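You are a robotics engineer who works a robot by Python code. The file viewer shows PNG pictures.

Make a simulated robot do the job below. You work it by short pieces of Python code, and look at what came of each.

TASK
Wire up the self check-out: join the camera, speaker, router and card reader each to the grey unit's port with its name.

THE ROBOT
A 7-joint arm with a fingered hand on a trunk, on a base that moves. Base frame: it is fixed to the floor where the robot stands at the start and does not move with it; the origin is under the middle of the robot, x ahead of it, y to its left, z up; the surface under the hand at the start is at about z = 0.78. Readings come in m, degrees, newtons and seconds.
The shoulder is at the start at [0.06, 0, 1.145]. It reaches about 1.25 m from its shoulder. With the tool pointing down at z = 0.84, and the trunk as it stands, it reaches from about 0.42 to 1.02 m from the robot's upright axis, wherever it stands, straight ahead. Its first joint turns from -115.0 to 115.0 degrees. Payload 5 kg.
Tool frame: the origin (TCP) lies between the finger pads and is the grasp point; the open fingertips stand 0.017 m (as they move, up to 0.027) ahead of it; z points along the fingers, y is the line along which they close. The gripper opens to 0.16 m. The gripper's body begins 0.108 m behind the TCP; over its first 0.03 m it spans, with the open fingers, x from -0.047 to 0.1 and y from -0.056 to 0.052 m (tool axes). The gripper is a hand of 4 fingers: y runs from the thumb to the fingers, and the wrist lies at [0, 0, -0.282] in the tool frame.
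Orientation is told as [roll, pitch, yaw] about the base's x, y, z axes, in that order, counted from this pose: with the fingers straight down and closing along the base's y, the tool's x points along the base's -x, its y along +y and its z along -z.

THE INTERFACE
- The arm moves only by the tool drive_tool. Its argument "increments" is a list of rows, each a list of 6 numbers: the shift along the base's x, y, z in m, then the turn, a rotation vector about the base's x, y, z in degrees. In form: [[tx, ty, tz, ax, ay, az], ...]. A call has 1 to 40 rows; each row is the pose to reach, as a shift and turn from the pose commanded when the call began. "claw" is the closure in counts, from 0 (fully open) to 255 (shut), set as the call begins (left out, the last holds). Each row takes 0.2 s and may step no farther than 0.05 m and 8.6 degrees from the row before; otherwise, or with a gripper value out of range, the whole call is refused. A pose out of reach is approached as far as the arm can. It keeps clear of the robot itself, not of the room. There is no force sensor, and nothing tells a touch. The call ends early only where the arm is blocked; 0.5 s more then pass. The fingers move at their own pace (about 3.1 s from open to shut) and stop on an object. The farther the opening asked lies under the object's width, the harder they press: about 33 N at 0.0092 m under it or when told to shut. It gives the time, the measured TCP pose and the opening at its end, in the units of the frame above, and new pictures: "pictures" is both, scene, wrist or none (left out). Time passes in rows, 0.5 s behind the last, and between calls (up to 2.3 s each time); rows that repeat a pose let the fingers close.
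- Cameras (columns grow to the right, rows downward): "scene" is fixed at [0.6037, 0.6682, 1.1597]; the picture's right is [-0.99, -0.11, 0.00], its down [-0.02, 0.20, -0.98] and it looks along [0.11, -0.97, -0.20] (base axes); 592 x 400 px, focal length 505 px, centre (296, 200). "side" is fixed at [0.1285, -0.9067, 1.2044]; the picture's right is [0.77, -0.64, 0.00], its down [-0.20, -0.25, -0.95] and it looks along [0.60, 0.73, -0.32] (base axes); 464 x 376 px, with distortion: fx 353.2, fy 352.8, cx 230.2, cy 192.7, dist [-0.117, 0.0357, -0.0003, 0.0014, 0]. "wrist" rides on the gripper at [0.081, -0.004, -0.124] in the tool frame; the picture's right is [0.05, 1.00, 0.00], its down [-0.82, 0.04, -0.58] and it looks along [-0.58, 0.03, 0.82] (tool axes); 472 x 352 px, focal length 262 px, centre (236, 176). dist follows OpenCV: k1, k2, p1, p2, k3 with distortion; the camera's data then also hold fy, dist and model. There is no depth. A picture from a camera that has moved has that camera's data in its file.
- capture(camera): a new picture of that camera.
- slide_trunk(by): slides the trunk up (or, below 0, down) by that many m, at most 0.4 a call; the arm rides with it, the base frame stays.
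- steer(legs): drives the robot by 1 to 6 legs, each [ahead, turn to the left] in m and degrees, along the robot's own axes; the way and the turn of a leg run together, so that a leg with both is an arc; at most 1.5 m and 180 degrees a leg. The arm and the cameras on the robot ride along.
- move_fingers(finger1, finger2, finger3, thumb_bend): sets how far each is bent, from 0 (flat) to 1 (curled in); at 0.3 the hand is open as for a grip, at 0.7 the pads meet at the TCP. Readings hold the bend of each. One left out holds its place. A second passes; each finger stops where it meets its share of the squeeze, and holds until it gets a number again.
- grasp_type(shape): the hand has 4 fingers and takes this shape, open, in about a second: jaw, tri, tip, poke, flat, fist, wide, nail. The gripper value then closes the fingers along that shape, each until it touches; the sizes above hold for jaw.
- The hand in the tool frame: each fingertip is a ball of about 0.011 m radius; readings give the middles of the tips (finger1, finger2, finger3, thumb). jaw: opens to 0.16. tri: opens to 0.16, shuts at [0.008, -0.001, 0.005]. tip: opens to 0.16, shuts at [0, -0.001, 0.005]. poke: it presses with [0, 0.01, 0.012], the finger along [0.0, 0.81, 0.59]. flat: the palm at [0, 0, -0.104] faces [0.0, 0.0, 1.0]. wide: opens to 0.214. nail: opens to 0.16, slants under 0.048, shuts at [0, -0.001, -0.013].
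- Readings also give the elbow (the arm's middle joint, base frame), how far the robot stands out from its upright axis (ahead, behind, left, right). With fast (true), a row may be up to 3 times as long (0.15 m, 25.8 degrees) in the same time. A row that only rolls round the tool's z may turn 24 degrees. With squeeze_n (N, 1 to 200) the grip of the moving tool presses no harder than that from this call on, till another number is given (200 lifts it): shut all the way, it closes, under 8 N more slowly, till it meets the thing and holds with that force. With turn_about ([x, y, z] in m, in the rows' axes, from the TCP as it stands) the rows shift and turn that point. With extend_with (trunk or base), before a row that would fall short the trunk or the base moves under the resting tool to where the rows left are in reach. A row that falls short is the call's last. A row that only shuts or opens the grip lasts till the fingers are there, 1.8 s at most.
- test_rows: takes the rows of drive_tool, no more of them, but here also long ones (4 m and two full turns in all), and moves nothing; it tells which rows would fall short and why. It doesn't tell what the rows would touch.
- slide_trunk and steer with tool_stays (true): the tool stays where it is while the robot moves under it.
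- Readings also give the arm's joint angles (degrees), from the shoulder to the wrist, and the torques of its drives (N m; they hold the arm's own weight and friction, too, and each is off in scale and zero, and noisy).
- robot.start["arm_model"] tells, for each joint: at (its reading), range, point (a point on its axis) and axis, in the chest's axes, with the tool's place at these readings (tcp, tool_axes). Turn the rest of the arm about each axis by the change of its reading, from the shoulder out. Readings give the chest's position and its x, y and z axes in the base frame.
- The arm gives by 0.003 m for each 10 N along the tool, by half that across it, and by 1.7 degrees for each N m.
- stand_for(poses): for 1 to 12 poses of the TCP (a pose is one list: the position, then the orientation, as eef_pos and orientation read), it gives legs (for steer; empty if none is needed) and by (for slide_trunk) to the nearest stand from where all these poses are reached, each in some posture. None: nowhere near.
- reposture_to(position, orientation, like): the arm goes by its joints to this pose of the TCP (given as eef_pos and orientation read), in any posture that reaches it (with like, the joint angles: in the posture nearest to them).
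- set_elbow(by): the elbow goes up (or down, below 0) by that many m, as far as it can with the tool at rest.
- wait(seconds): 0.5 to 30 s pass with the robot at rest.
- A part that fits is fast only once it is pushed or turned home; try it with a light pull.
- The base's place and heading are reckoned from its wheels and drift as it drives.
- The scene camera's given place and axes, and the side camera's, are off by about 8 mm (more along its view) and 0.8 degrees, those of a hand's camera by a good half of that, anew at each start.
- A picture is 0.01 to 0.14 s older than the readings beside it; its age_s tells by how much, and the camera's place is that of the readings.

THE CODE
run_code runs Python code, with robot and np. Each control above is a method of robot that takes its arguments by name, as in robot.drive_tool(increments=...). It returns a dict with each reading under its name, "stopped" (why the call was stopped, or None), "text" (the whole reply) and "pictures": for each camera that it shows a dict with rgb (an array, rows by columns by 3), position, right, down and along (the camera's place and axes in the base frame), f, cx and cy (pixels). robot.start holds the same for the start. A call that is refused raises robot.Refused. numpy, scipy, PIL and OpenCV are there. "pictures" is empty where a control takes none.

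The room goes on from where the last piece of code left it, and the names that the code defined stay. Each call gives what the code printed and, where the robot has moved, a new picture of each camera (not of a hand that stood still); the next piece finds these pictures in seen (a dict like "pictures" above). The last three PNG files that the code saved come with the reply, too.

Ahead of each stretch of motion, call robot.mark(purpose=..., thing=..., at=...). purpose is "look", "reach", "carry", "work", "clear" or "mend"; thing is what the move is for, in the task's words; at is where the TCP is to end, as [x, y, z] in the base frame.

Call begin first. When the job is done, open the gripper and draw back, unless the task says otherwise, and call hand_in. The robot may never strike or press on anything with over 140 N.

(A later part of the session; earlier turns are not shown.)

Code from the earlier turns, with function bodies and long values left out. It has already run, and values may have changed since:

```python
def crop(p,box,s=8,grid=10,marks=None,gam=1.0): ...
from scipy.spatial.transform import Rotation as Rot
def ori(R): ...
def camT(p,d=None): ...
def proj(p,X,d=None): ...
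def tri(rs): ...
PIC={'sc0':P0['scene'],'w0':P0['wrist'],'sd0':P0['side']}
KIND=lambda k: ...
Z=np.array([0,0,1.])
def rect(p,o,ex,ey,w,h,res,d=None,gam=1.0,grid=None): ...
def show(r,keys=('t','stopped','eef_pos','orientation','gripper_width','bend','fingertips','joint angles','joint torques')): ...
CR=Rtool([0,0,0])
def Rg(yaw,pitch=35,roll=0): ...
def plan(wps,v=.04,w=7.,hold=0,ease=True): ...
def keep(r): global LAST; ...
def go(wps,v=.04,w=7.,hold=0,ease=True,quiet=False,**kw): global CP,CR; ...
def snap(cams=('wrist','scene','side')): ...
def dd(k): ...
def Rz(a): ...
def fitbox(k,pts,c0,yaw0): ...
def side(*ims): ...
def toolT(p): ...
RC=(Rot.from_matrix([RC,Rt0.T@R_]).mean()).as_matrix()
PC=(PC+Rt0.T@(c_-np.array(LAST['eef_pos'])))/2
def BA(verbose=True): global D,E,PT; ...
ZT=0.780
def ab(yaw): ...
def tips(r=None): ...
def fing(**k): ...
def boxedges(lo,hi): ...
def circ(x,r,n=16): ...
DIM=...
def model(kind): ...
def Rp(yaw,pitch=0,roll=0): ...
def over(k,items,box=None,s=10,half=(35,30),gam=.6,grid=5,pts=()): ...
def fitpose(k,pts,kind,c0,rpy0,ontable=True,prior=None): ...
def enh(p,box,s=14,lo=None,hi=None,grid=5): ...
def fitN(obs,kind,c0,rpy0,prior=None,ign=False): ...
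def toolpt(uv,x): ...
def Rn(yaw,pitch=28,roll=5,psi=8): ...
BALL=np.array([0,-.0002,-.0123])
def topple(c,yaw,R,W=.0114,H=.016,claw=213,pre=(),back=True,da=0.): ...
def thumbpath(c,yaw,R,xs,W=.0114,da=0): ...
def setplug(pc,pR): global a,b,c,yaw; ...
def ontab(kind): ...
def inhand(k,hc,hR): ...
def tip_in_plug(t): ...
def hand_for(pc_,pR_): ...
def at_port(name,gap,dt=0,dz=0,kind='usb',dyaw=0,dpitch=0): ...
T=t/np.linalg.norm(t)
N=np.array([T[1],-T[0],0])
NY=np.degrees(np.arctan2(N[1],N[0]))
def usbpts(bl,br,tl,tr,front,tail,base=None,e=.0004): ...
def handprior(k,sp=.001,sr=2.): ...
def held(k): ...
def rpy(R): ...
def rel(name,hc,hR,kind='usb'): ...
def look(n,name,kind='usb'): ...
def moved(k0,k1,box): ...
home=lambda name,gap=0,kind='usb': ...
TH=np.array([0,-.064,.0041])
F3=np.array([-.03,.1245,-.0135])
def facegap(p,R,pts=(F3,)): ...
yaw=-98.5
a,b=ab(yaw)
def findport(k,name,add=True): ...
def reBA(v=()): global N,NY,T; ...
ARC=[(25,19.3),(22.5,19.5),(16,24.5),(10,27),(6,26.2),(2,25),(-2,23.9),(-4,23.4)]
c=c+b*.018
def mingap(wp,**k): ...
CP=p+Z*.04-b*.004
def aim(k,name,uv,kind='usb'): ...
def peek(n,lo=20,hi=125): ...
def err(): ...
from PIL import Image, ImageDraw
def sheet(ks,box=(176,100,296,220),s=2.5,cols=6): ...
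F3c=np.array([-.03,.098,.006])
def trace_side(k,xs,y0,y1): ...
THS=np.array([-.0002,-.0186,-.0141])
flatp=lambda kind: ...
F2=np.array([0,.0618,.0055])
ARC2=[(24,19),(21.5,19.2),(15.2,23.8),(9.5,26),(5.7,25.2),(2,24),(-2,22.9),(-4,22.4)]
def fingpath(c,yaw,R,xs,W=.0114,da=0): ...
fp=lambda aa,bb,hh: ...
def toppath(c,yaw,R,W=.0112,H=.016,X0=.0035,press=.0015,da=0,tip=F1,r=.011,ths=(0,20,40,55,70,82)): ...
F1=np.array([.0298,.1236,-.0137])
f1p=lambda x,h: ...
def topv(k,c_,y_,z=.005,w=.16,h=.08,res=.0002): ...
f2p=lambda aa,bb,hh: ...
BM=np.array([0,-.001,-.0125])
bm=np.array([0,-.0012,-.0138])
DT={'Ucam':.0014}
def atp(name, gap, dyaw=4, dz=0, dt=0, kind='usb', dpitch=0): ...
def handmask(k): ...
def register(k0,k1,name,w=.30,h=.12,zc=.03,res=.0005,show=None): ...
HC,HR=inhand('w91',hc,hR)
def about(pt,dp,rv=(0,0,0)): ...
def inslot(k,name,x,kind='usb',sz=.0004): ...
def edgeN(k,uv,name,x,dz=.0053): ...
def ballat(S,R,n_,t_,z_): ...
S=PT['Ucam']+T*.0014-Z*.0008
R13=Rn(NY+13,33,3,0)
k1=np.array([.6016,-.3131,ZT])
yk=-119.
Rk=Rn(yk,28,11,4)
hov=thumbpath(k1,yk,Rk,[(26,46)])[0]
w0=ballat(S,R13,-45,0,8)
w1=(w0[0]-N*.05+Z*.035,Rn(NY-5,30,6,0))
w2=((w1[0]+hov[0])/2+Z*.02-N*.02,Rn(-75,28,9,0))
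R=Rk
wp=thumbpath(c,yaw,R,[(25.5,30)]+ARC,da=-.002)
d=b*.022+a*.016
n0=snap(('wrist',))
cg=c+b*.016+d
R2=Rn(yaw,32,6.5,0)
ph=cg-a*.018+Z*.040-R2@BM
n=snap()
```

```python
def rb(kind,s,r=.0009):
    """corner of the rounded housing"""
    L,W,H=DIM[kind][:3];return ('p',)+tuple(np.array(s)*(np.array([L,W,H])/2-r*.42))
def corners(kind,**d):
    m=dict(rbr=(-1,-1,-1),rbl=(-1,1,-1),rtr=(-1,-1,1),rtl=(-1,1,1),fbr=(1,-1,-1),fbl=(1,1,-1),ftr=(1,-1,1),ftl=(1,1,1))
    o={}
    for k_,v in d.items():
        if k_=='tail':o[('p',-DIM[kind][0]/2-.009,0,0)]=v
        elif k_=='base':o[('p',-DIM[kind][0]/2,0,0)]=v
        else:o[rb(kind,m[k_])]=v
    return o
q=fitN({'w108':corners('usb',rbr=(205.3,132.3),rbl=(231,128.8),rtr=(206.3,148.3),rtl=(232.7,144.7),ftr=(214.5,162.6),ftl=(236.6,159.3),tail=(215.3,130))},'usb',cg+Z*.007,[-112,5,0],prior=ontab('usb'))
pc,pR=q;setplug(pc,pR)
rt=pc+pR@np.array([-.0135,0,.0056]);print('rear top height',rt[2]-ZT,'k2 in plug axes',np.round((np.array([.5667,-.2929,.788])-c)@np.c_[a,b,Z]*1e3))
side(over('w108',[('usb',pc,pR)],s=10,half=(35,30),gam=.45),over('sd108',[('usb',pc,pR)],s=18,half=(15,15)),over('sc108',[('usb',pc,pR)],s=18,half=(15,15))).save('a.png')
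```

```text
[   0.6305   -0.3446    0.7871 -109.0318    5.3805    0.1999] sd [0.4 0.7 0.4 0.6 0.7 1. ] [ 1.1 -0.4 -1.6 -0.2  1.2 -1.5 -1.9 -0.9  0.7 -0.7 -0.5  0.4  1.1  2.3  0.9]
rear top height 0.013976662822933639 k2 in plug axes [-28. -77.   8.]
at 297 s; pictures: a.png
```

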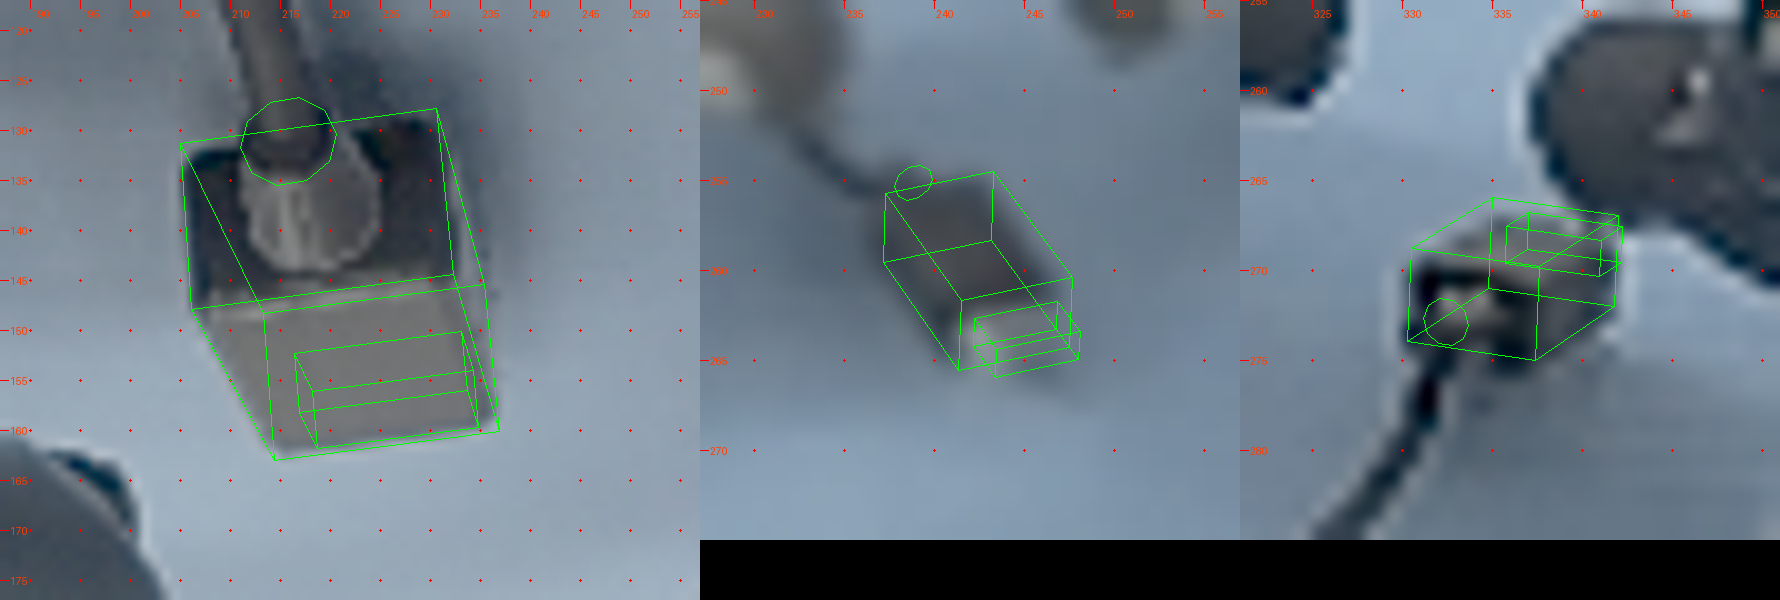

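```python
R=Rn(yaw,32,5.5,1)
ph=pc+pR@np.array([-.0187,0,.0099])-R@bm
r=go([(ph+Z*.008,R),(ph,R)],v=[.008,.005],claw=218,quiet=True);err()
n0=snap(('wrist',))
r=go([(ph,R)],hold=2,ease=False,claw=238,squeeze_n=10)
n=snap()
side(over('w%d'%n0,[('usb',pc,pR)],box=(195,140,265,210),s=10,gam=.45),over('w%d'%n,[('usb',pc,pR)],box=(195,140,265,210),s=10,gam=.45)).save('a.png')
side(crop(PIC['sd%d'%n],(222,240,262,275),18,5,gam=.6),crop(PIC['sc%d'%n],(315,250,360,290),16,5,gam=.6)).save('b.png')
```

```text
short by N,T,Z [-1.9 -0.6  0.6]
snap 109
{'t': 300.0, 'stopped': None, 'eef_pos': [0.6385, -0.3358, 0.7899], 'orientation': [7.5, -31.7, -111.9], 'gripper_width': 0.0121, 'bend': [0.11, 0.73, 0.17, 0.58], 'fingertips': [[0.0298, 0.111, -0.0032], [0.0, 0.0149, -0.0126], [-0.0299, 0.1071, -0.0009], [0.0002, -0.018, -0.014]], 'joint angles': [-11.3, 57.7, -37.3, 107.4, -4.9, 19.7, 14.1], 'joint torques': [0.45, -39.39, -15.3, -5.82, -0.35, 0.1, -0.63]}
rows 3 err mm [ 2.3 -0.2  2.7] deg [-0.2  -0.86  0.1 ]
snap 110
at 300 s; pictures: scene, wrist, side, a.png, b.png
```

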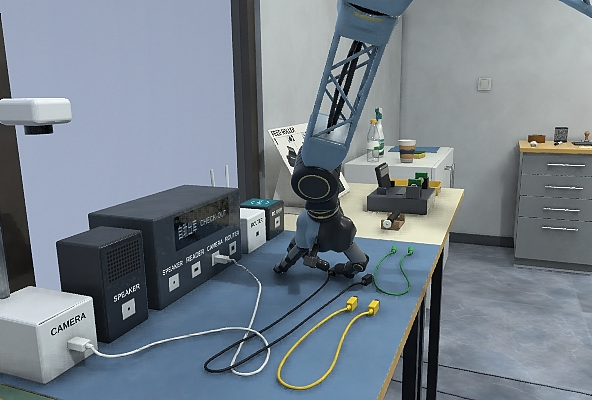

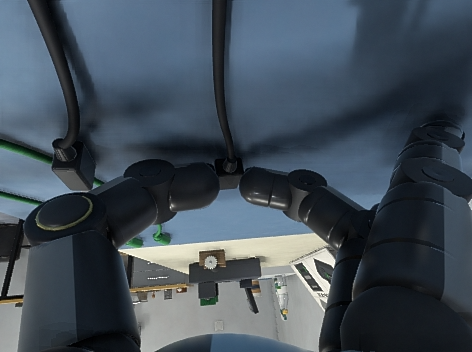

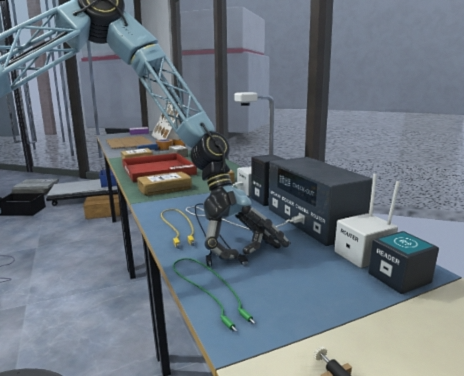

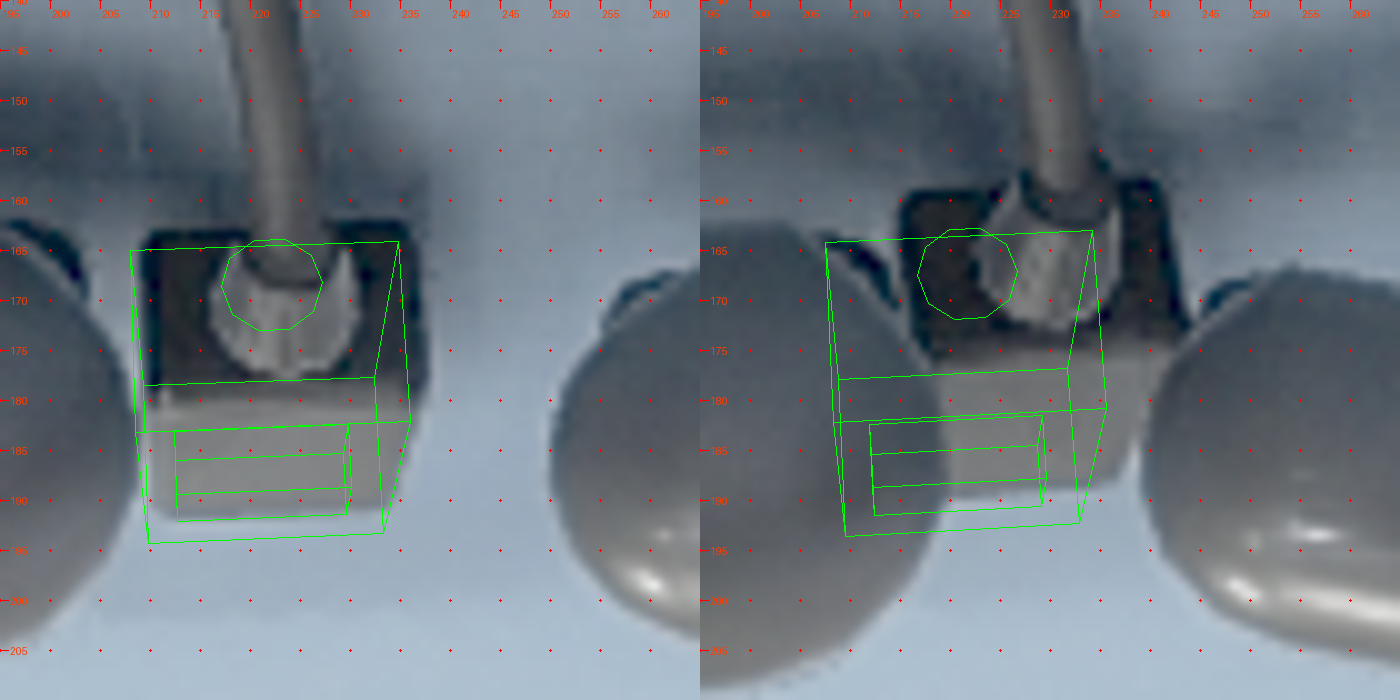

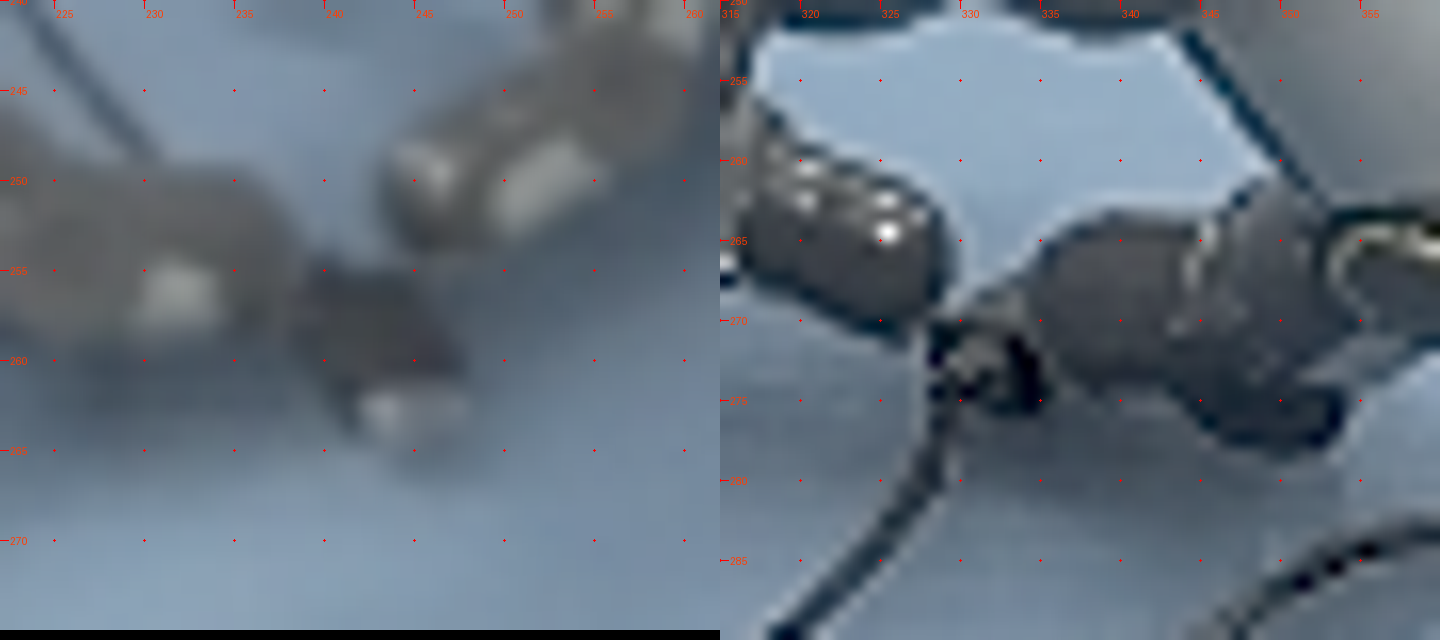

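```python
print(ARC,ARC2,BALL,BM,bm,TH,THS,F1,F2,F3,F3c,HC,rpy(HR) if HR is not None else None)
print(pc,rpy(pR),ph,CP,ori(CR))
```

```text
[(25, 19.3), (22.5, 19.5), (16, 24.5), (10, 27), (6, 26.2), (2, 25), (-2, 23.9), (-4, 23.4)] [(24, 19), (21.5, 19.2), (15.2, 23.8), (9.5, 26), (5.7, 25.2), (2, 24), (-2, 22.9), (-4, 22.4)] [ 0.     -0.0002 -0.0123] [ 0.     -0.001  -0.0125] [ 0.     -0.0012 -0.0138] [ 0.     -0.064   0.0041] [-0.0002 -0.0186 -0.0141] [ 0.0298  0.1236 -0.0137] [0.     0.0618 0.0055] [-0.03    0.1245 -0.0135] [-0.03   0.098  0.006] [-0.0006 -0.0017  0.0038] [-179.2927  -32.6403  177.2988]
[ 0.6305 -0.3446  0.7871] [-109.0318    5.3805    0.1999] [ 0.6362 -0.3356  0.7872] [ 0.6362 -0.3356  0.7872] [   6.4777  -31.8353 -111.4592]
at 300 s; pictures: none, as the robot has not moved
```

```python
p=PIC['w110']
side(Image.fromarray(p['rgb']).resize((944,704)),crop(p,(190,130,290,220),7,10,gam=.6)).save('a.png')
ks=sorted([k for k in PIC if k.startswith('sd')],key=lambda s:int(s[2:]))[-1];kc=sorted([k for k in PIC if k.startswith('sc')],key=lambda s:int(s[2:]))[-1];print(ks,kc)
side(Image.fromarray(PIC[ks]['rgb']).resize((928,752)),Image.fromarray(PIC[kc]['rgb']).resize((1184,800))).save('b.png')
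```

```text
sd110 sc110
at 300 s; pictures: a.png
```

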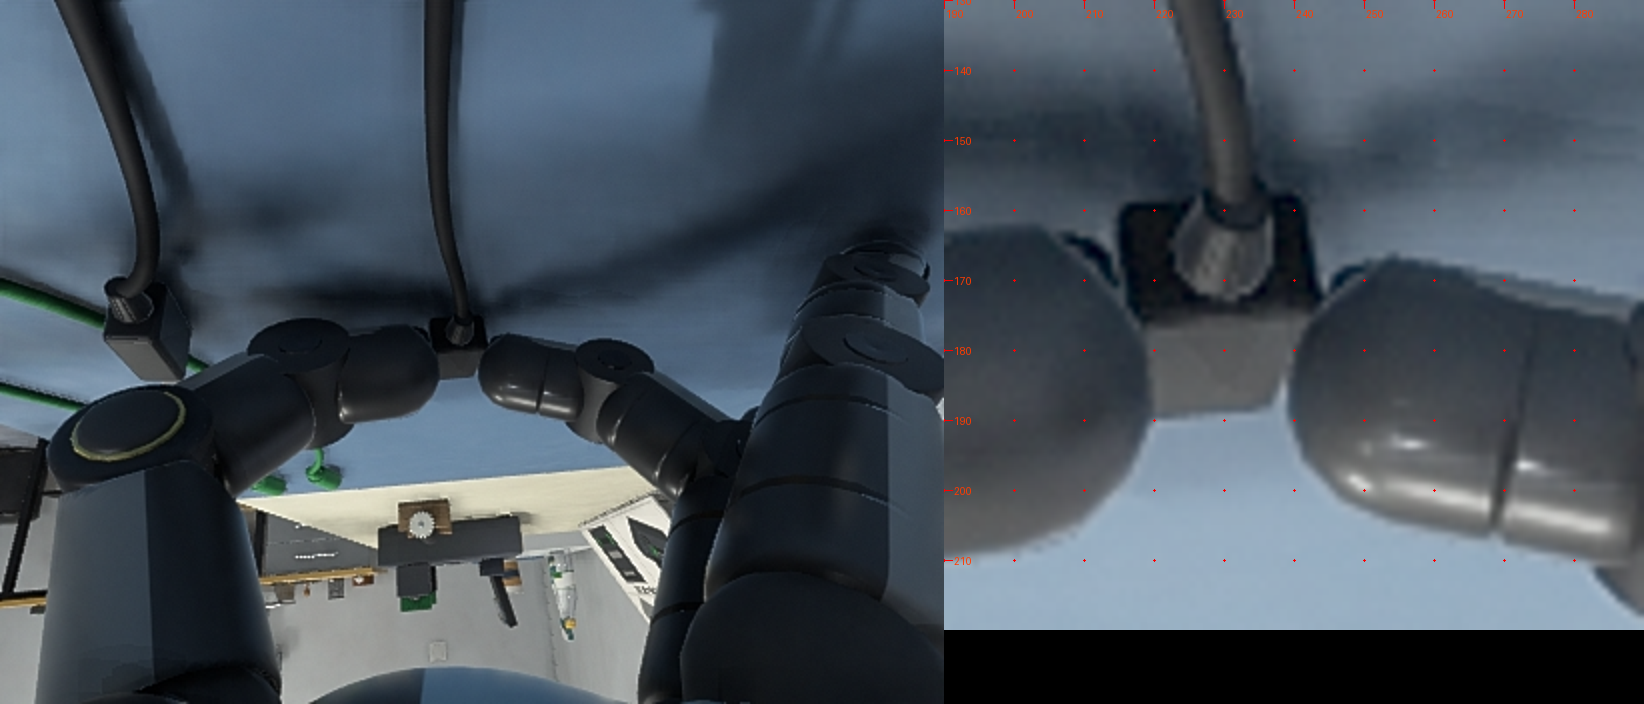

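View /b.png

```text
The path /b.png does not exist. Please provide a valid path.
```

```python
Image.fromarray(PIC[ks]['rgb']).resize((1160,940),Image.BICUBIC).save('b.png')
Image.fromarray(PIC[kc]['rgb']).resize((1184,800),Image.BICUBIC).save('c.png')
```

```text
at 300 s; pictures: b.png, c.png
```

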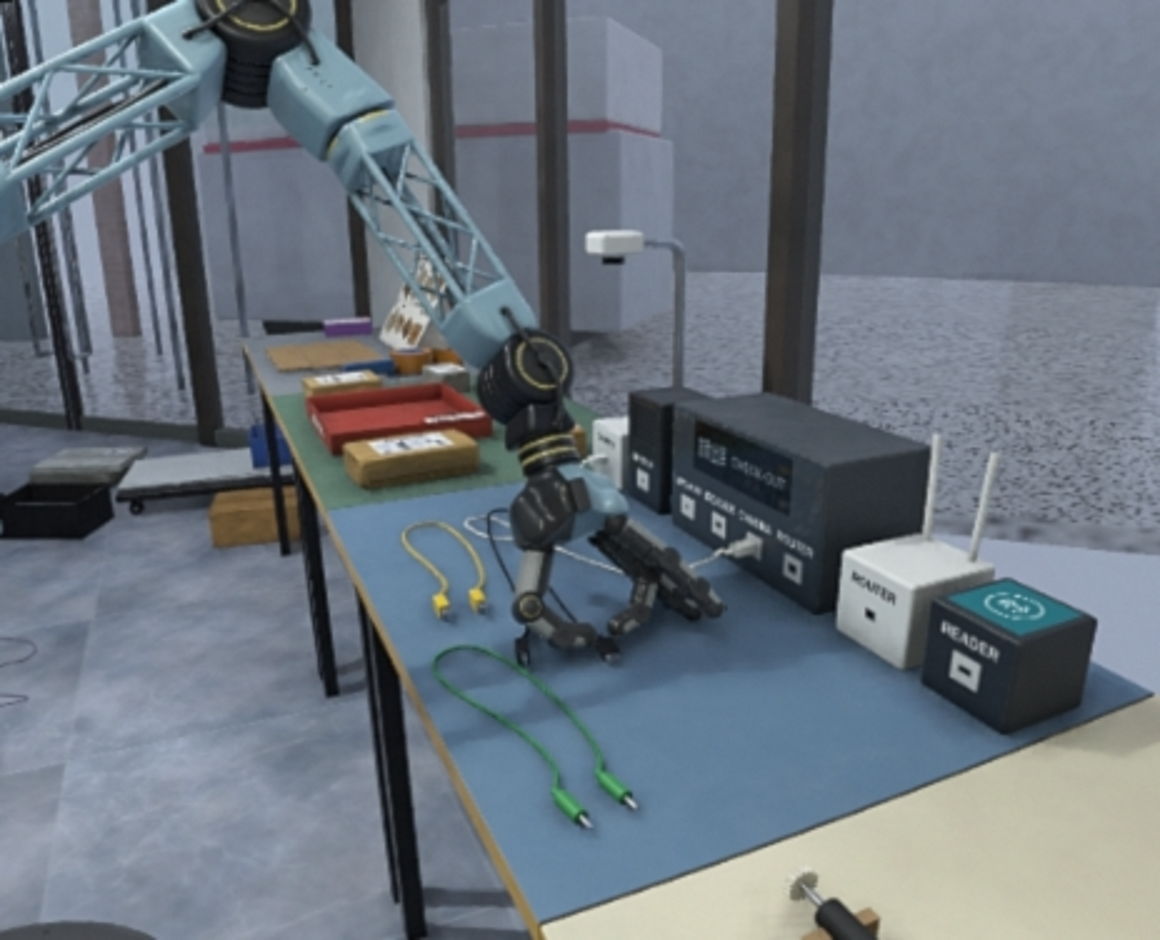

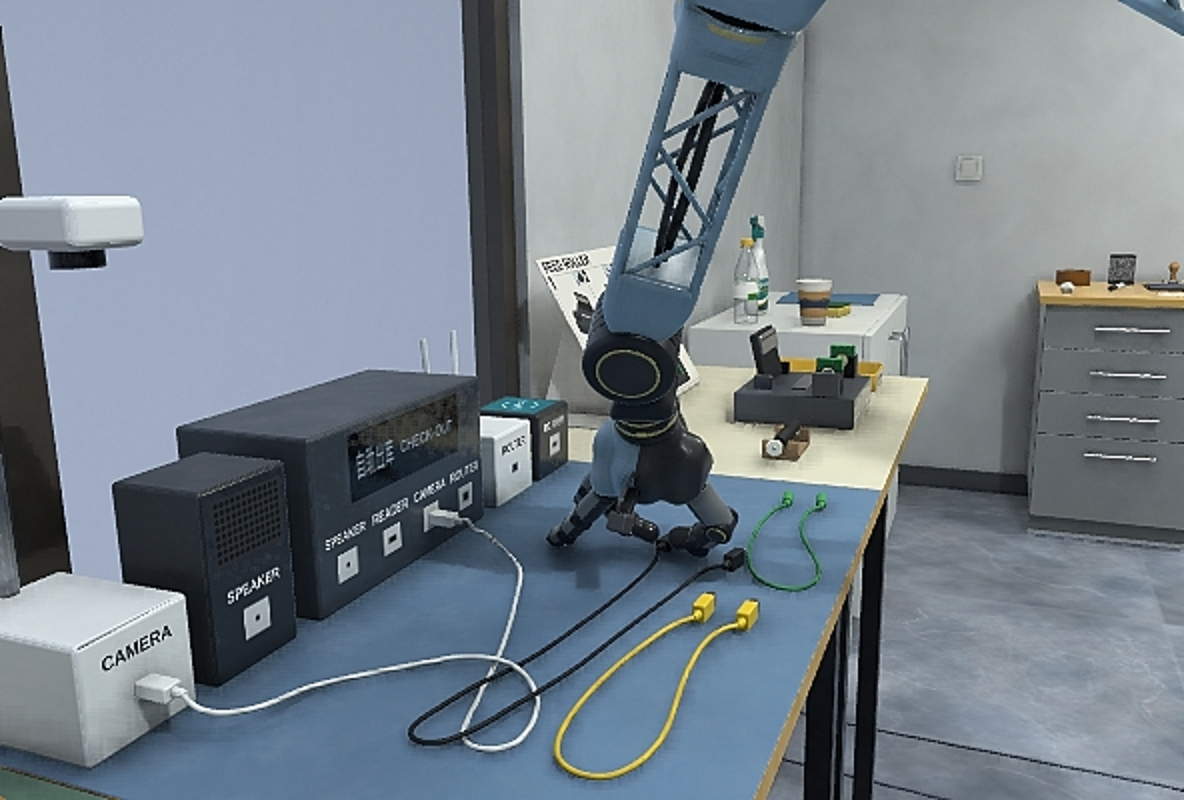

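```python
robot.mark(purpose='carry',thing='black USB plug for the card reader',at=[0.76,-0.61,0.825])
go([(CP+Z*.0012,CR)],claw=255,squeeze_n=28,hold=2)
snap(('wrist',))
go([(CP+Z*.022,CR)],v=.008)
k=snap()
side(crop(PIC['w%d'%(k-1)],(190,130,290,220),8,10,gam=.6),crop(PIC['w%d'%k],(190,130,290,220),8,10,gam=.6)).save('a.png')
u=np.round(proj(PIC['sd%d'%k],CP,dd('sd'))).astype(int);v=np.round(proj(PIC['sc%d'%k],CP,dd('sc'))).astype(int)
side(crop(PIC['sd%d'%k],(u[0]-35,u[1]-30,u[0]+35,u[1]+30),11,10,gam=.6),crop(PIC['sc%d'%k],(v[0]-35,v[1]-30,v[0]+35,v[1]+30),11,10,gam=.6)).save('b.png')
```

```text
{'t': 301.1, 'stopped': None, 'eef_pos': [0.6386, -0.3356, 0.7889], 'orientation': [6.7, -31.9, -111.7], 'gripper_width': 0.0093, 'bend': [0.11, 0.73, 0.16, 0.59], 'fingertips': [[0.031, 0.1142, -0.0053], [0.0, 0.0149, -0.0121], [-0.0299, 0.1081, -0.0022], [0.0002, -0.018, -0.014]], 'joint angles': [-11.3, 57.7, -37.2, 107.1, -5.0, 20.6, 13.9], 'joint torques': [1.0, -40.71, -15.68, -7.69, -0.45, -0.35, -0.53]}
rows 3 err mm [ 2.4 -0.   0.5] deg [-0.13 -0.15 -0.12]
snap 111
{'t': 302.6, 'stopped': None, 'eef_pos': [0.6364, -0.3352, 0.8106], 'orientation': [6.6, -31.9, -111.6], 'gripper_width': 0.0084, 'bend': [0.27, 0.72, 0.27, 0.59], 'fingertips': [[0.0299, 0.0952, 0.0049], [-0.0005, 0.0145, -0.0111], [-0.0306, 0.0952, 0.0039], [-0.0006, -0.0167, -0.0136]], 'joint angles': [-11.6, 55.6, -37.8, 107.6, -5.6, 22.0, 13.2], 'joint torques': [0.19, -41.48, -16.82, -8.35, -0.46, -0.47, -0.5]}
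rows 5 err mm [0.2 0.4 0.2] deg [-0.1  -0.07 -0.08]
snap 112
at 303 s; pictures: scene, wrist, side, a.png, b.png
```

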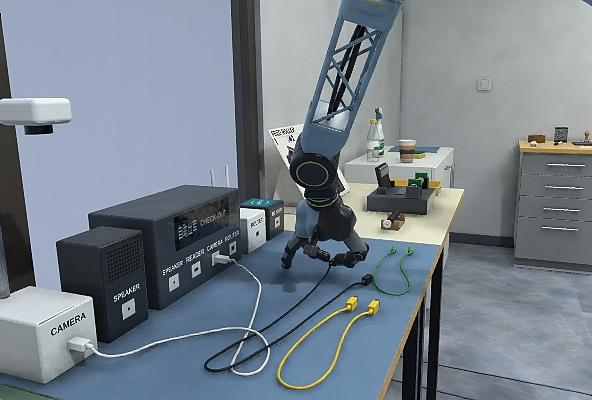

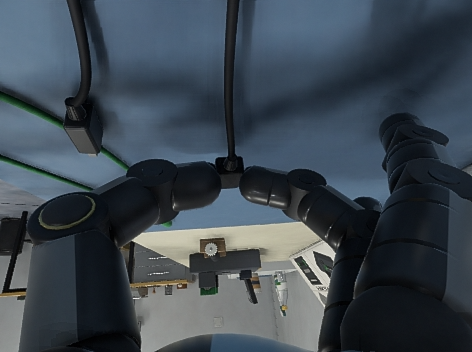

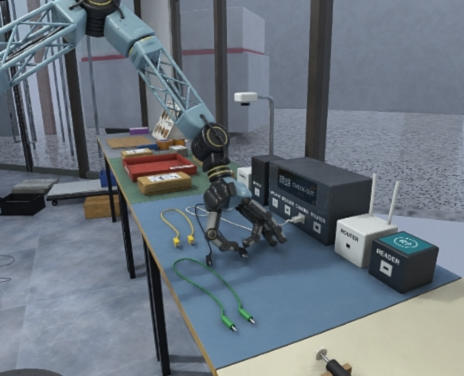

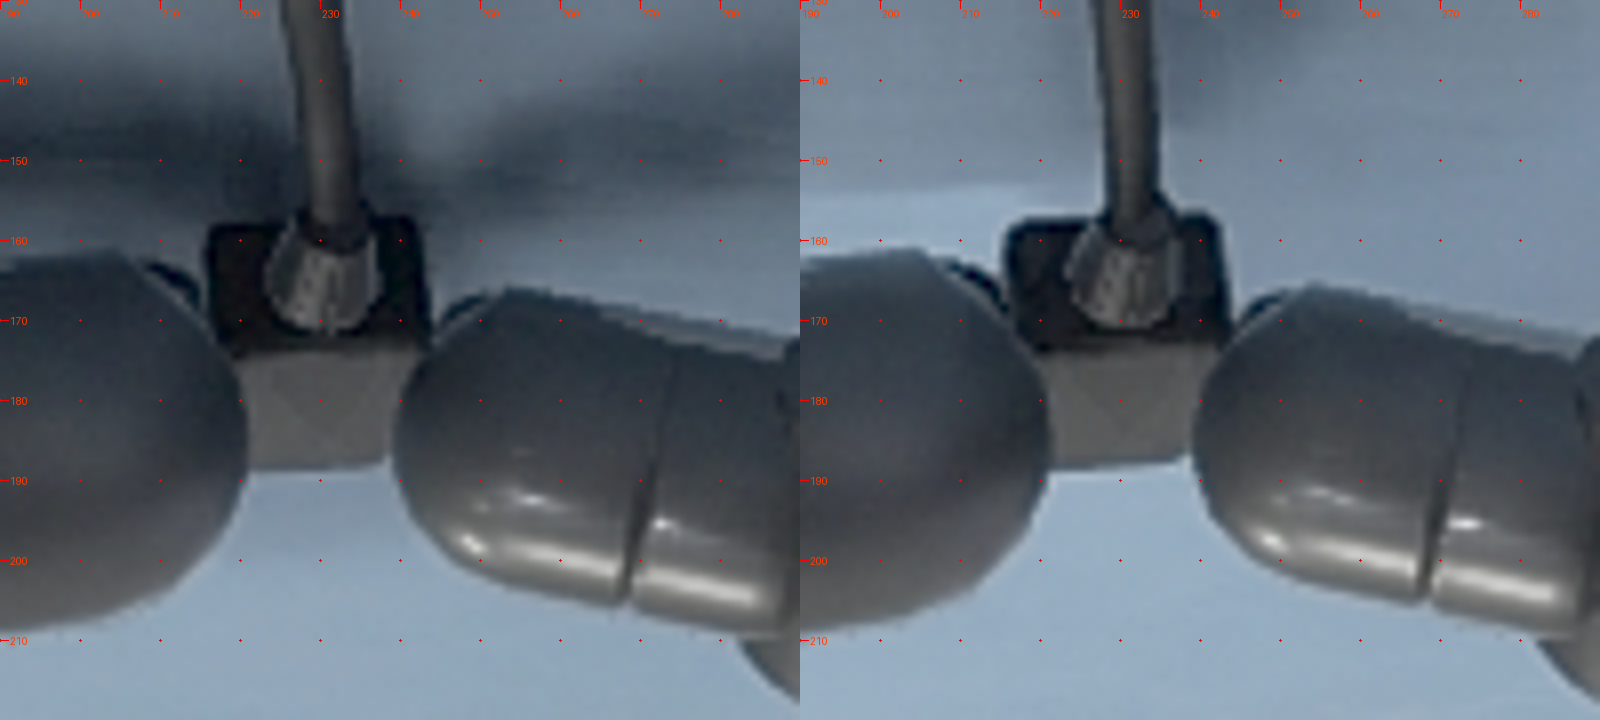

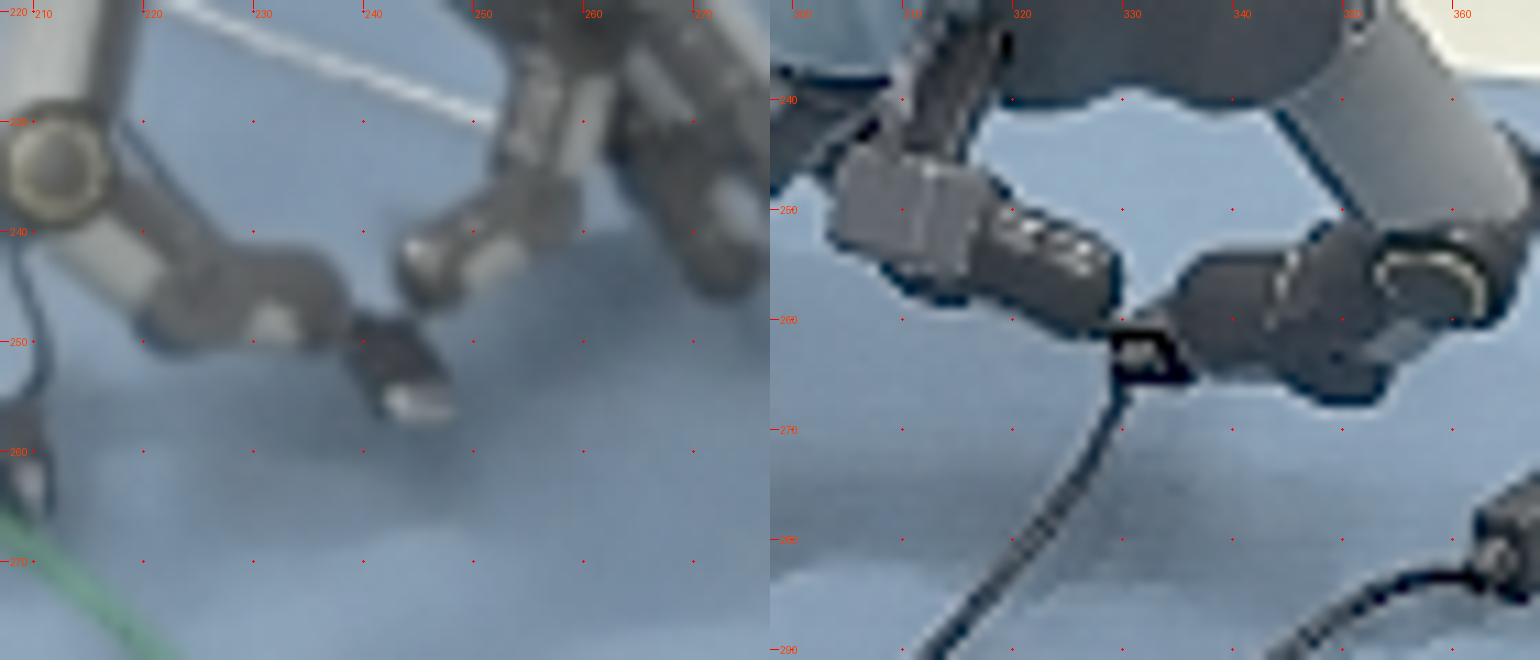

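```python
p=PIC['w112']
enh(p,(205,145,255,195),18,lo=0,hi=110).save('a.png')
obs={'w112':usbpts((215.7,157.9),(242.5,156.5),None,None,188.0,(231.3,156.5))}
L,W,H=DIM['usb'][:3]
obs['w112'][('p',-L/2,0,H/2)]=(None,173.3)
pc1,pR1=fitN(obs,'usb',pc+Z*.022,[-109,3,0])
h,Hr=inhand('w112',pc1,pR1);print(h,rpy(Hr), HC,rpy(HR))
over('w112',[('usb',pc1,pR1)],(205,145,255,195),18).save('b.png')
side(over('sd112',[('usb',pc1,pR1)],half=(20,20),s=18),over('sc112',[('usb',pc1,pR1)],half=(20,20),s=18)).save('c.png')
print((np.array(tips())[[1,3]].mean(0)-pc1)@pR1*1e3)
```

```text
[   0.6357   -0.3445    0.8056 -110.8349   -0.0549   -2.278 ] sd [0.9 2.6 1.2 1.8 1.  1.6] [ 0.4 -0.8 -0.3 -0.8  0.8 -0.1  1.5 -0.8]
[-0.0051 -0.0012  0.0072] [-176.9252  -31.7139  170.6179] [-0.0006 -0.0017  0.0038] [-179.2927  -32.6403  177.2988]
[-14.9373  -5.7567  15.4292]
at 303 s; pictures: a.png, b.png, c.png
```

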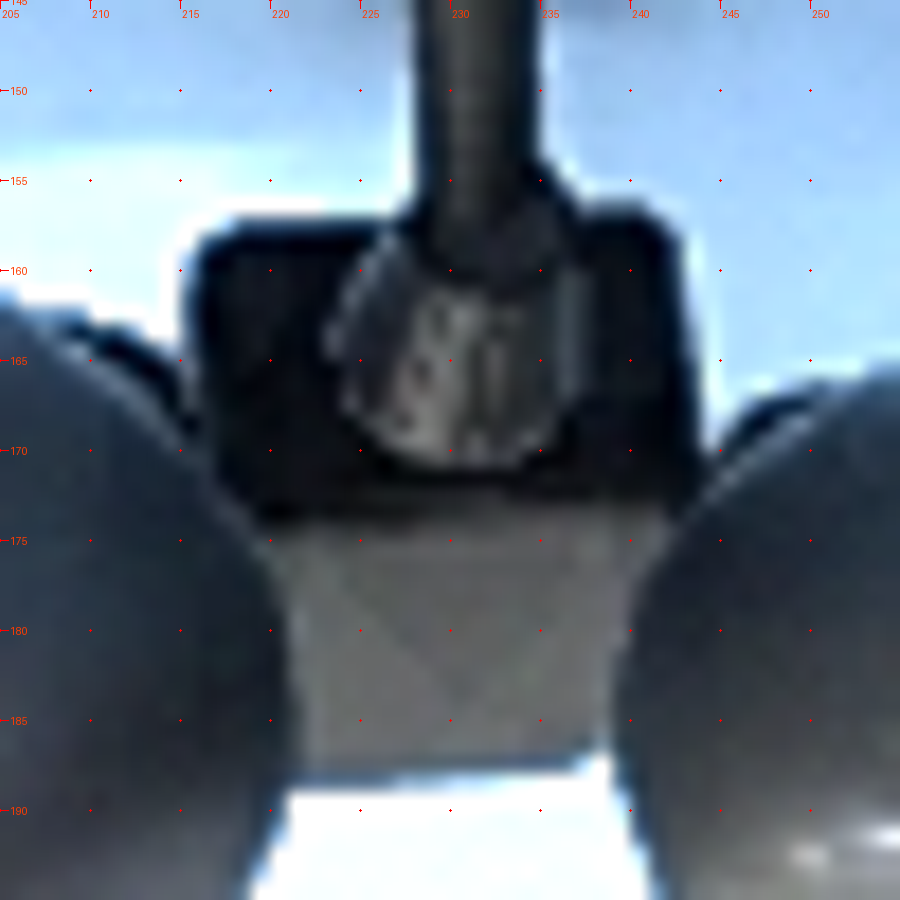

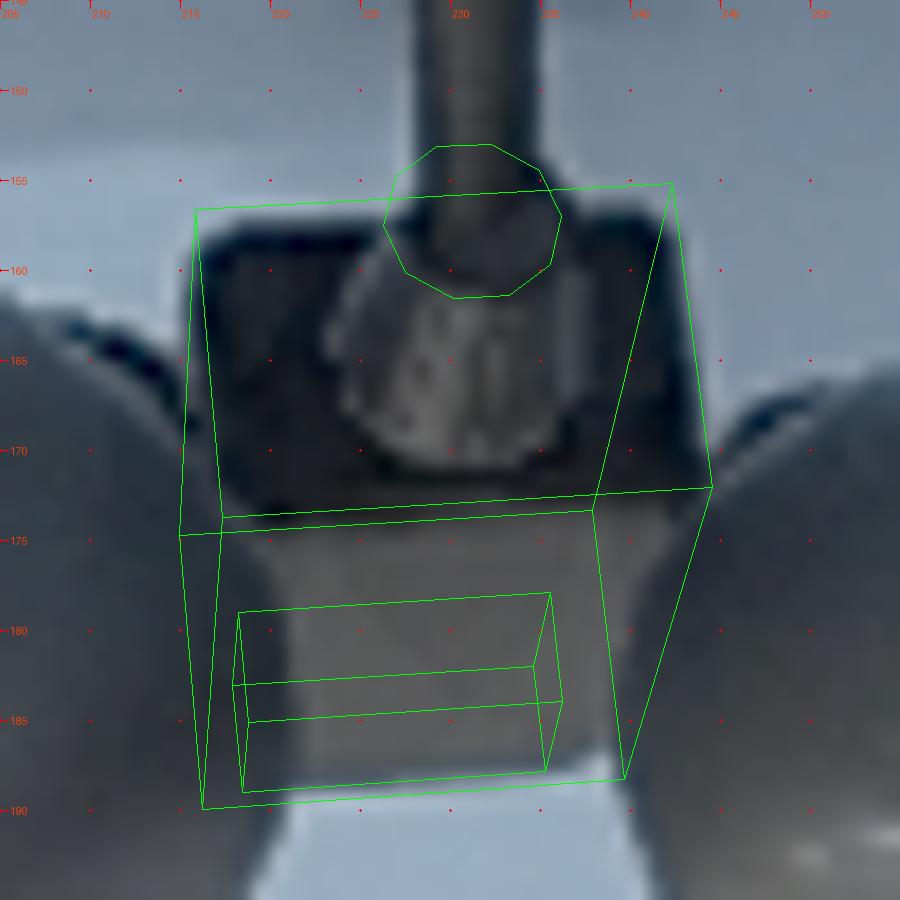

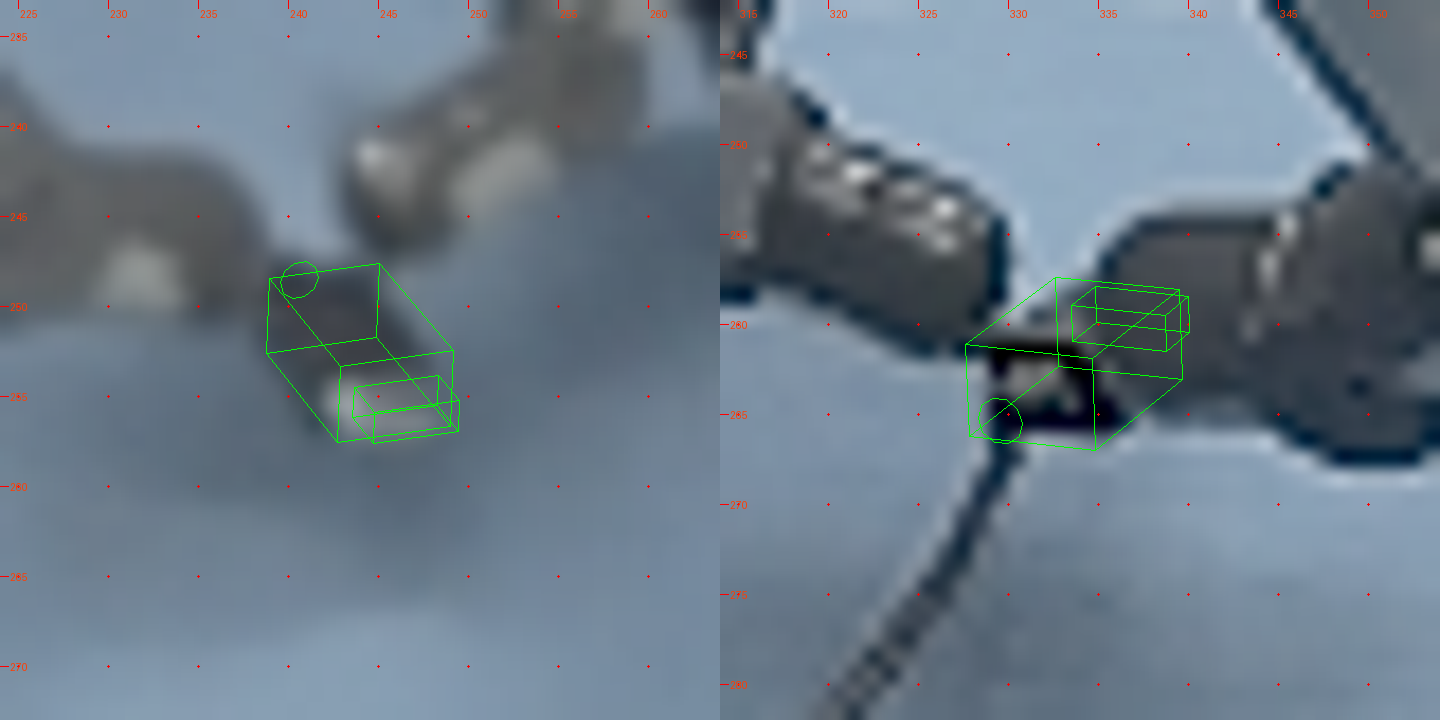

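```python
for k in ['w108','w109','w110','w111','w112']:
    Rt,pt=toolT(PIC[k]);print(k,pt,ori(Rt),np.round(proj(PIC[k],pc,dd(k)),1))
ims=[]
for k in ['w109','w110','w111']:
    u=np.round(proj(PIC[k],pc,dd(k))).astype(int)
    ims.append(over(k,[('usb',pc,pR)],half=(24,24),s=11))
side(*ims).save('a.png')
def lum(k):return (PIC[k]['rgb'].astype(float).mean(2))
for k,rows in [('w110',(161,164,167)),('w111',(160,163,166)),('w112',(160,163,166))]:
    g=lum(k)
    for y in rows: print(k,y,np.round(g[y,211:220]).astype(int),np.round(g[y,239:248]).astype(int))
```

```text
w108 [ 0.6365 -0.3412  0.8093] [   7.8235  -31.8805 -122.5775] [222.  146.6]
w109 [ 0.6387 -0.3371  0.7869] [   6.5064  -31.9547 -111.6642] [221.6 180.2]
w110 [ 0.6392 -0.3366  0.7879] [   7.4658  -31.6622 -112.0911] [221.1 179.3]
w111 [ 0.6386 -0.3368  0.7886] [   6.6295  -31.8714 -111.7278] [221.8 178. ]
w112 [ 0.6391 -0.3371  0.8091] [   6.4563  -31.8933 -111.6238] [219.6 149.8]
w110 161 [43 48 44 24  3  4  4  4  4] [ 3  4  4 30 34 43 45 45 48]
w110 164 [20 49 62 30  2  1  4  3  4] [ 3  4  1 17 51 53 53 54 56]
w110 167 [18  4  5 39  5  3  4  3  4] [ 5  5  3  5 47 64 63 63 64]
w111 160 [39 39 40 39 22  2  3  3  4] [ 3  4  2  6 29 35 37 38 38]
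w111 163 [19 24 41 46 19  2  4  4  4] [ 2  3  3  3 25 36 45 47 48]
w111 166 [34 23 10  5 28  3  3  3  4] [ 2  4  4  2 13 58 58 53 53]
w112 160 [126 125 125 139  63  10   7  11  10] [  8   7   5  26  99 102  99  98  97]
w112 163 [ 33  69 128 133  46   4   4   8  11] [  8   8   8  10  62 106 100  98  99]
w112 166 [49 37 15  6 33 12  6  3  4] [ 11  10   8   3  30 115 106 106 111]
at 303 s; pictures: a.png
```

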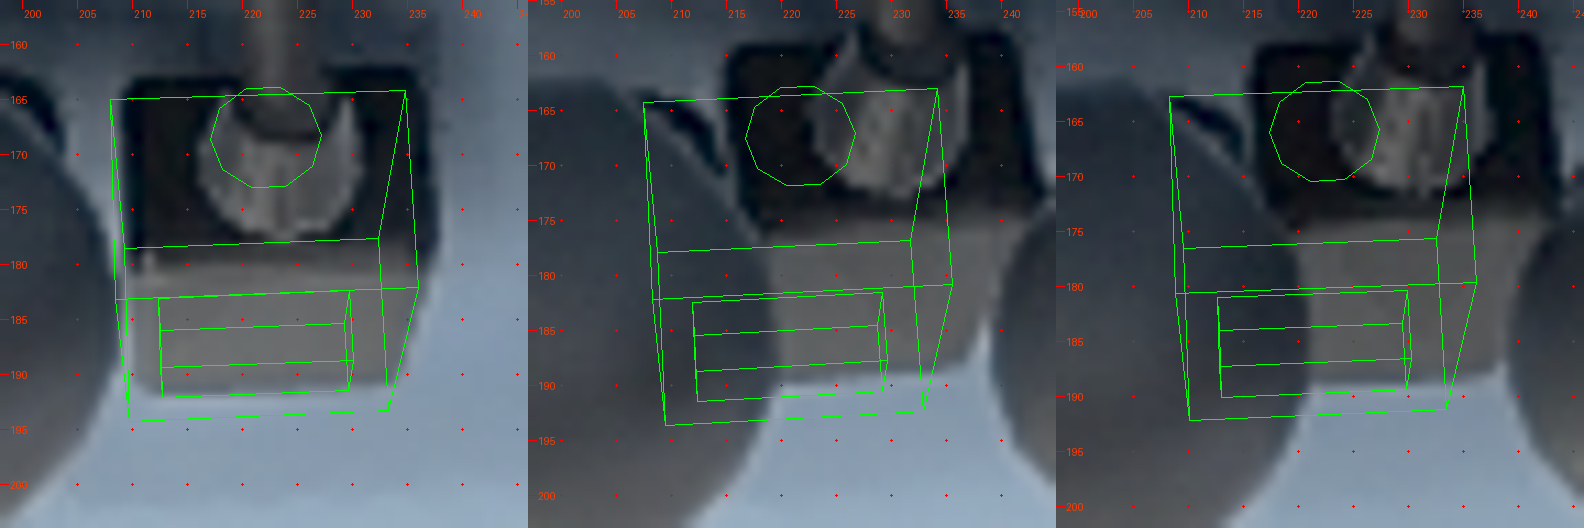

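```python
for i in range(3):
    r=robot.capture(camera='wrist');p=r['pictures']['wrist'];Rt,pt=toolT(p)
    print(r.get('t'),r.get('eef_pos'),r.get('orientation'),pt,ori(Rt),p['position'])
print(PC,RC,CP)
```

```text
None None None [ 0.6391 -0.3371  0.8091] [   6.4563  -31.8933 -111.6238] [ 0.6699 -0.2056  0.8707]
None None None [ 0.6391 -0.3371  0.8091] [   6.4563  -31.8933 -111.6238] [ 0.6699 -0.2056  0.8707]
None None None [ 0.6391 -0.3371  0.8091] [   6.4563  -31.8933 -111.6238] [ 0.6699 -0.2056  0.8707]
[ 0.0809 -0.0058 -0.1244] [[ 0.0529 -0.8155 -0.5763]
 [ 0.9986  0.0427  0.0314]
 [-0.001  -0.5772  0.8166]] [ 0.6362 -0.3356  0.8104]
at 303 s; pictures: none, as the robot has not moved
```

```python
def edges(k,y,x0,x1,w=4):
    g=(PIC[k]['rgb'].astype(float).mean(2)[y]/255)**2.2;o=[]
    for x,s in((x0,-1),(x1,1)):
        seg=g[x-w:x+w+1][::-s]  # from outside to inside
        hi=np.median(seg[:2]);lo=np.min(seg[-3:]);n=np.clip((seg-lo)/(hi-lo),0,1).sum()
        o.append((x-w+n) if s<0 else (x+w+1-n))
    return np.round(o+[o[1]-o[0]],2)
for y in (165,166,167,168,169): print('109',y,edges('w109',y,209,236,3))
for y in (159,160,161,162,163): print('112',y,edges('w112',y,215,243,2))
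for k,c_ in(('w109',pc),('w112',pc1)):
    Rc,cc=camT(PIC[k],dd(k));print(k,(c_-cc)@Rc)
print(np.round(lum('w109')[167,204:214]),np.round(lum('w109')[167,232:242]))
```

```text
109 165 [208.78 237.61  28.83]
109 166 [208.67 237.63  28.96]
109 167 [208.64 237.92  29.28]
109 168 [208.94 237.58  28.64]
109 169 [208.94 237.56  28.62]
112 159 [215.25 242.95  27.7 ]
112 160 [215.08 243.01  27.93]
112 161 [214.95 243.24  28.29]
112 162 [215.04 243.48  28.44]
112 163 [215.06 243.73  28.67]
w109 [-0.0092  0.0027  0.1669]
w112 [-0.0047 -0.0016  0.1671]
[59. 59. 57. 60. 49.  4.  2.  4.  4.  5.] [ 2.  4.  5.  7.  6. 31. 39. 53. 56. 59.]
at 303 s; pictures: none, as the robot has not moved
```

```python
Rc,cc=camT(PIC['w112'],dd('w112'))
pc1b=cc+(pc1-cc)*(.1678/.1671)
HC,HR=inhand('w112',pc1b,pR1)
print(DT)
for n_ in PT: DT.setdefault(n_,.0014)
p1,R1=atp('rdr',.045,dyaw=1.5)
print(p1,ori(R1),facegap(*atp('rdr',.004,dyaw=1.5),pts=(F3,F3c)))
def slerp(Ra,Rb,t):return Rot.from_rotvec(Rot.from_matrix(Rb@Ra.T).as_rotvec()*t).as_matrix()@Ra
wp=[(np.array([.632,-.42,.832]),slerp(CR,R1,.14)),(np.array([.650,-.52,.836]),slerp(CR,R1,.48)),(p1-N*.035+T*.008+Z*.004,slerp(CR,R1,.88)),(p1,R1)]
print(mingap(wp,v=.022,w=6.),len(plan(wp,v=.022,w=6.)))
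t=robot.test_rows(increments=plan(wp,v=.022,w=6.));print(t['text'])
```

```text
{'Ucam': 0.0014}
[ 0.731  -0.6039  0.823 ] [  9.1351 -31.779  -16.7811] [0.017, 0.005]
0.058 20
every row is in reach
fingertips at the last pose, as now bent (base frame): [[0.73, -0.505, 0.816], [0.729, -0.59, 0.835], [0.778, -0.519, 0.848], [0.721, -0.621, 0.833]]
at 303 s; pictures: scene, wrist, side
```

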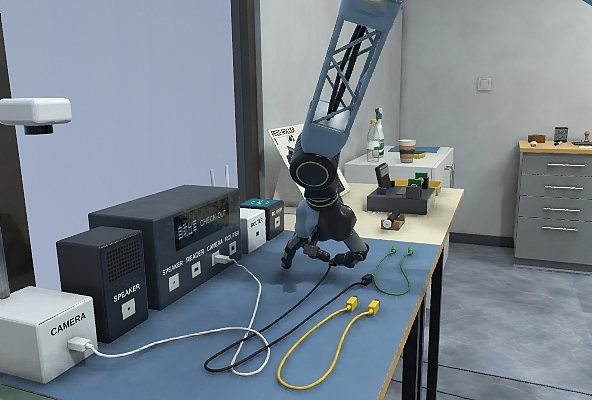

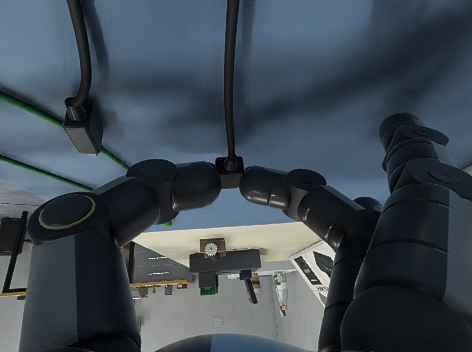

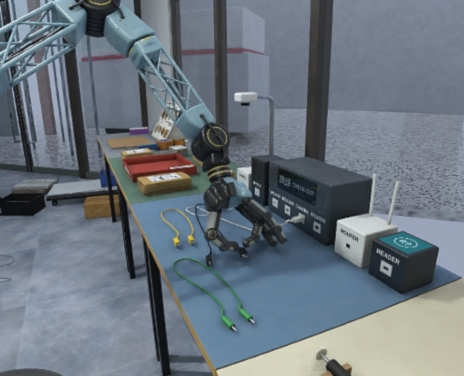

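```python
robot.mark(purpose='carry',thing='black USB plug to the card reader port',at=p1.round(4).tolist())
fing(finger1=0,finger3=0)
go(wp,v=.022,w=6.,hold=1)
k=snap()
p=PIC['w%d'%k]
side(over('w%d'%k,[('usb',*held('w%d'%k))],(195,140,265,225),11,pts=[PT['rdr']]),crop(p,(195,140,265,225),11,5,gam=.7)).save('a.png')
```

```text
303.6 0.1314 [0.0, 0.72, 0.01, 0.59] [[0.0302, 0.1264, -0.0161], [-0.0005, 0.0145, -0.0111], [-0.0305, 0.1248, -0.0148], [-0.0006, -0.0167, -0.0136]] [0.6365, -0.3352, 0.8106] [6.6, -31.9, -111.6]
{'t': 308.4, 'stopped': None, 'eef_pos': [0.7332, -0.6048, 0.8218], 'orientation': [9.0, -31.8, -16.8], 'gripper_width': 0.1313, 'bend': [0.0, 0.72, 0.0, 0.59], 'fingertips': [[0.0302, 0.1264, -0.0161], [-0.0005, 0.0145, -0.0111], [-0.0303, 0.1261, -0.0157], [-0.0006, -0.0167, -0.0136]], 'joint angles': [80.8, 75.9, 59.2, 77.9, -55.7, 32.6, -96.1], 'joint torques': [-0.03, -49.53, 11.54, -8.31, 0.13, -1.67, -0.35]}
rows 21 err mm [ 2.2 -0.9 -1.2] deg [-0.12  0.01 -0.09]
snap 113
at 309 s; pictures: scene, wrist, side, a.png
```

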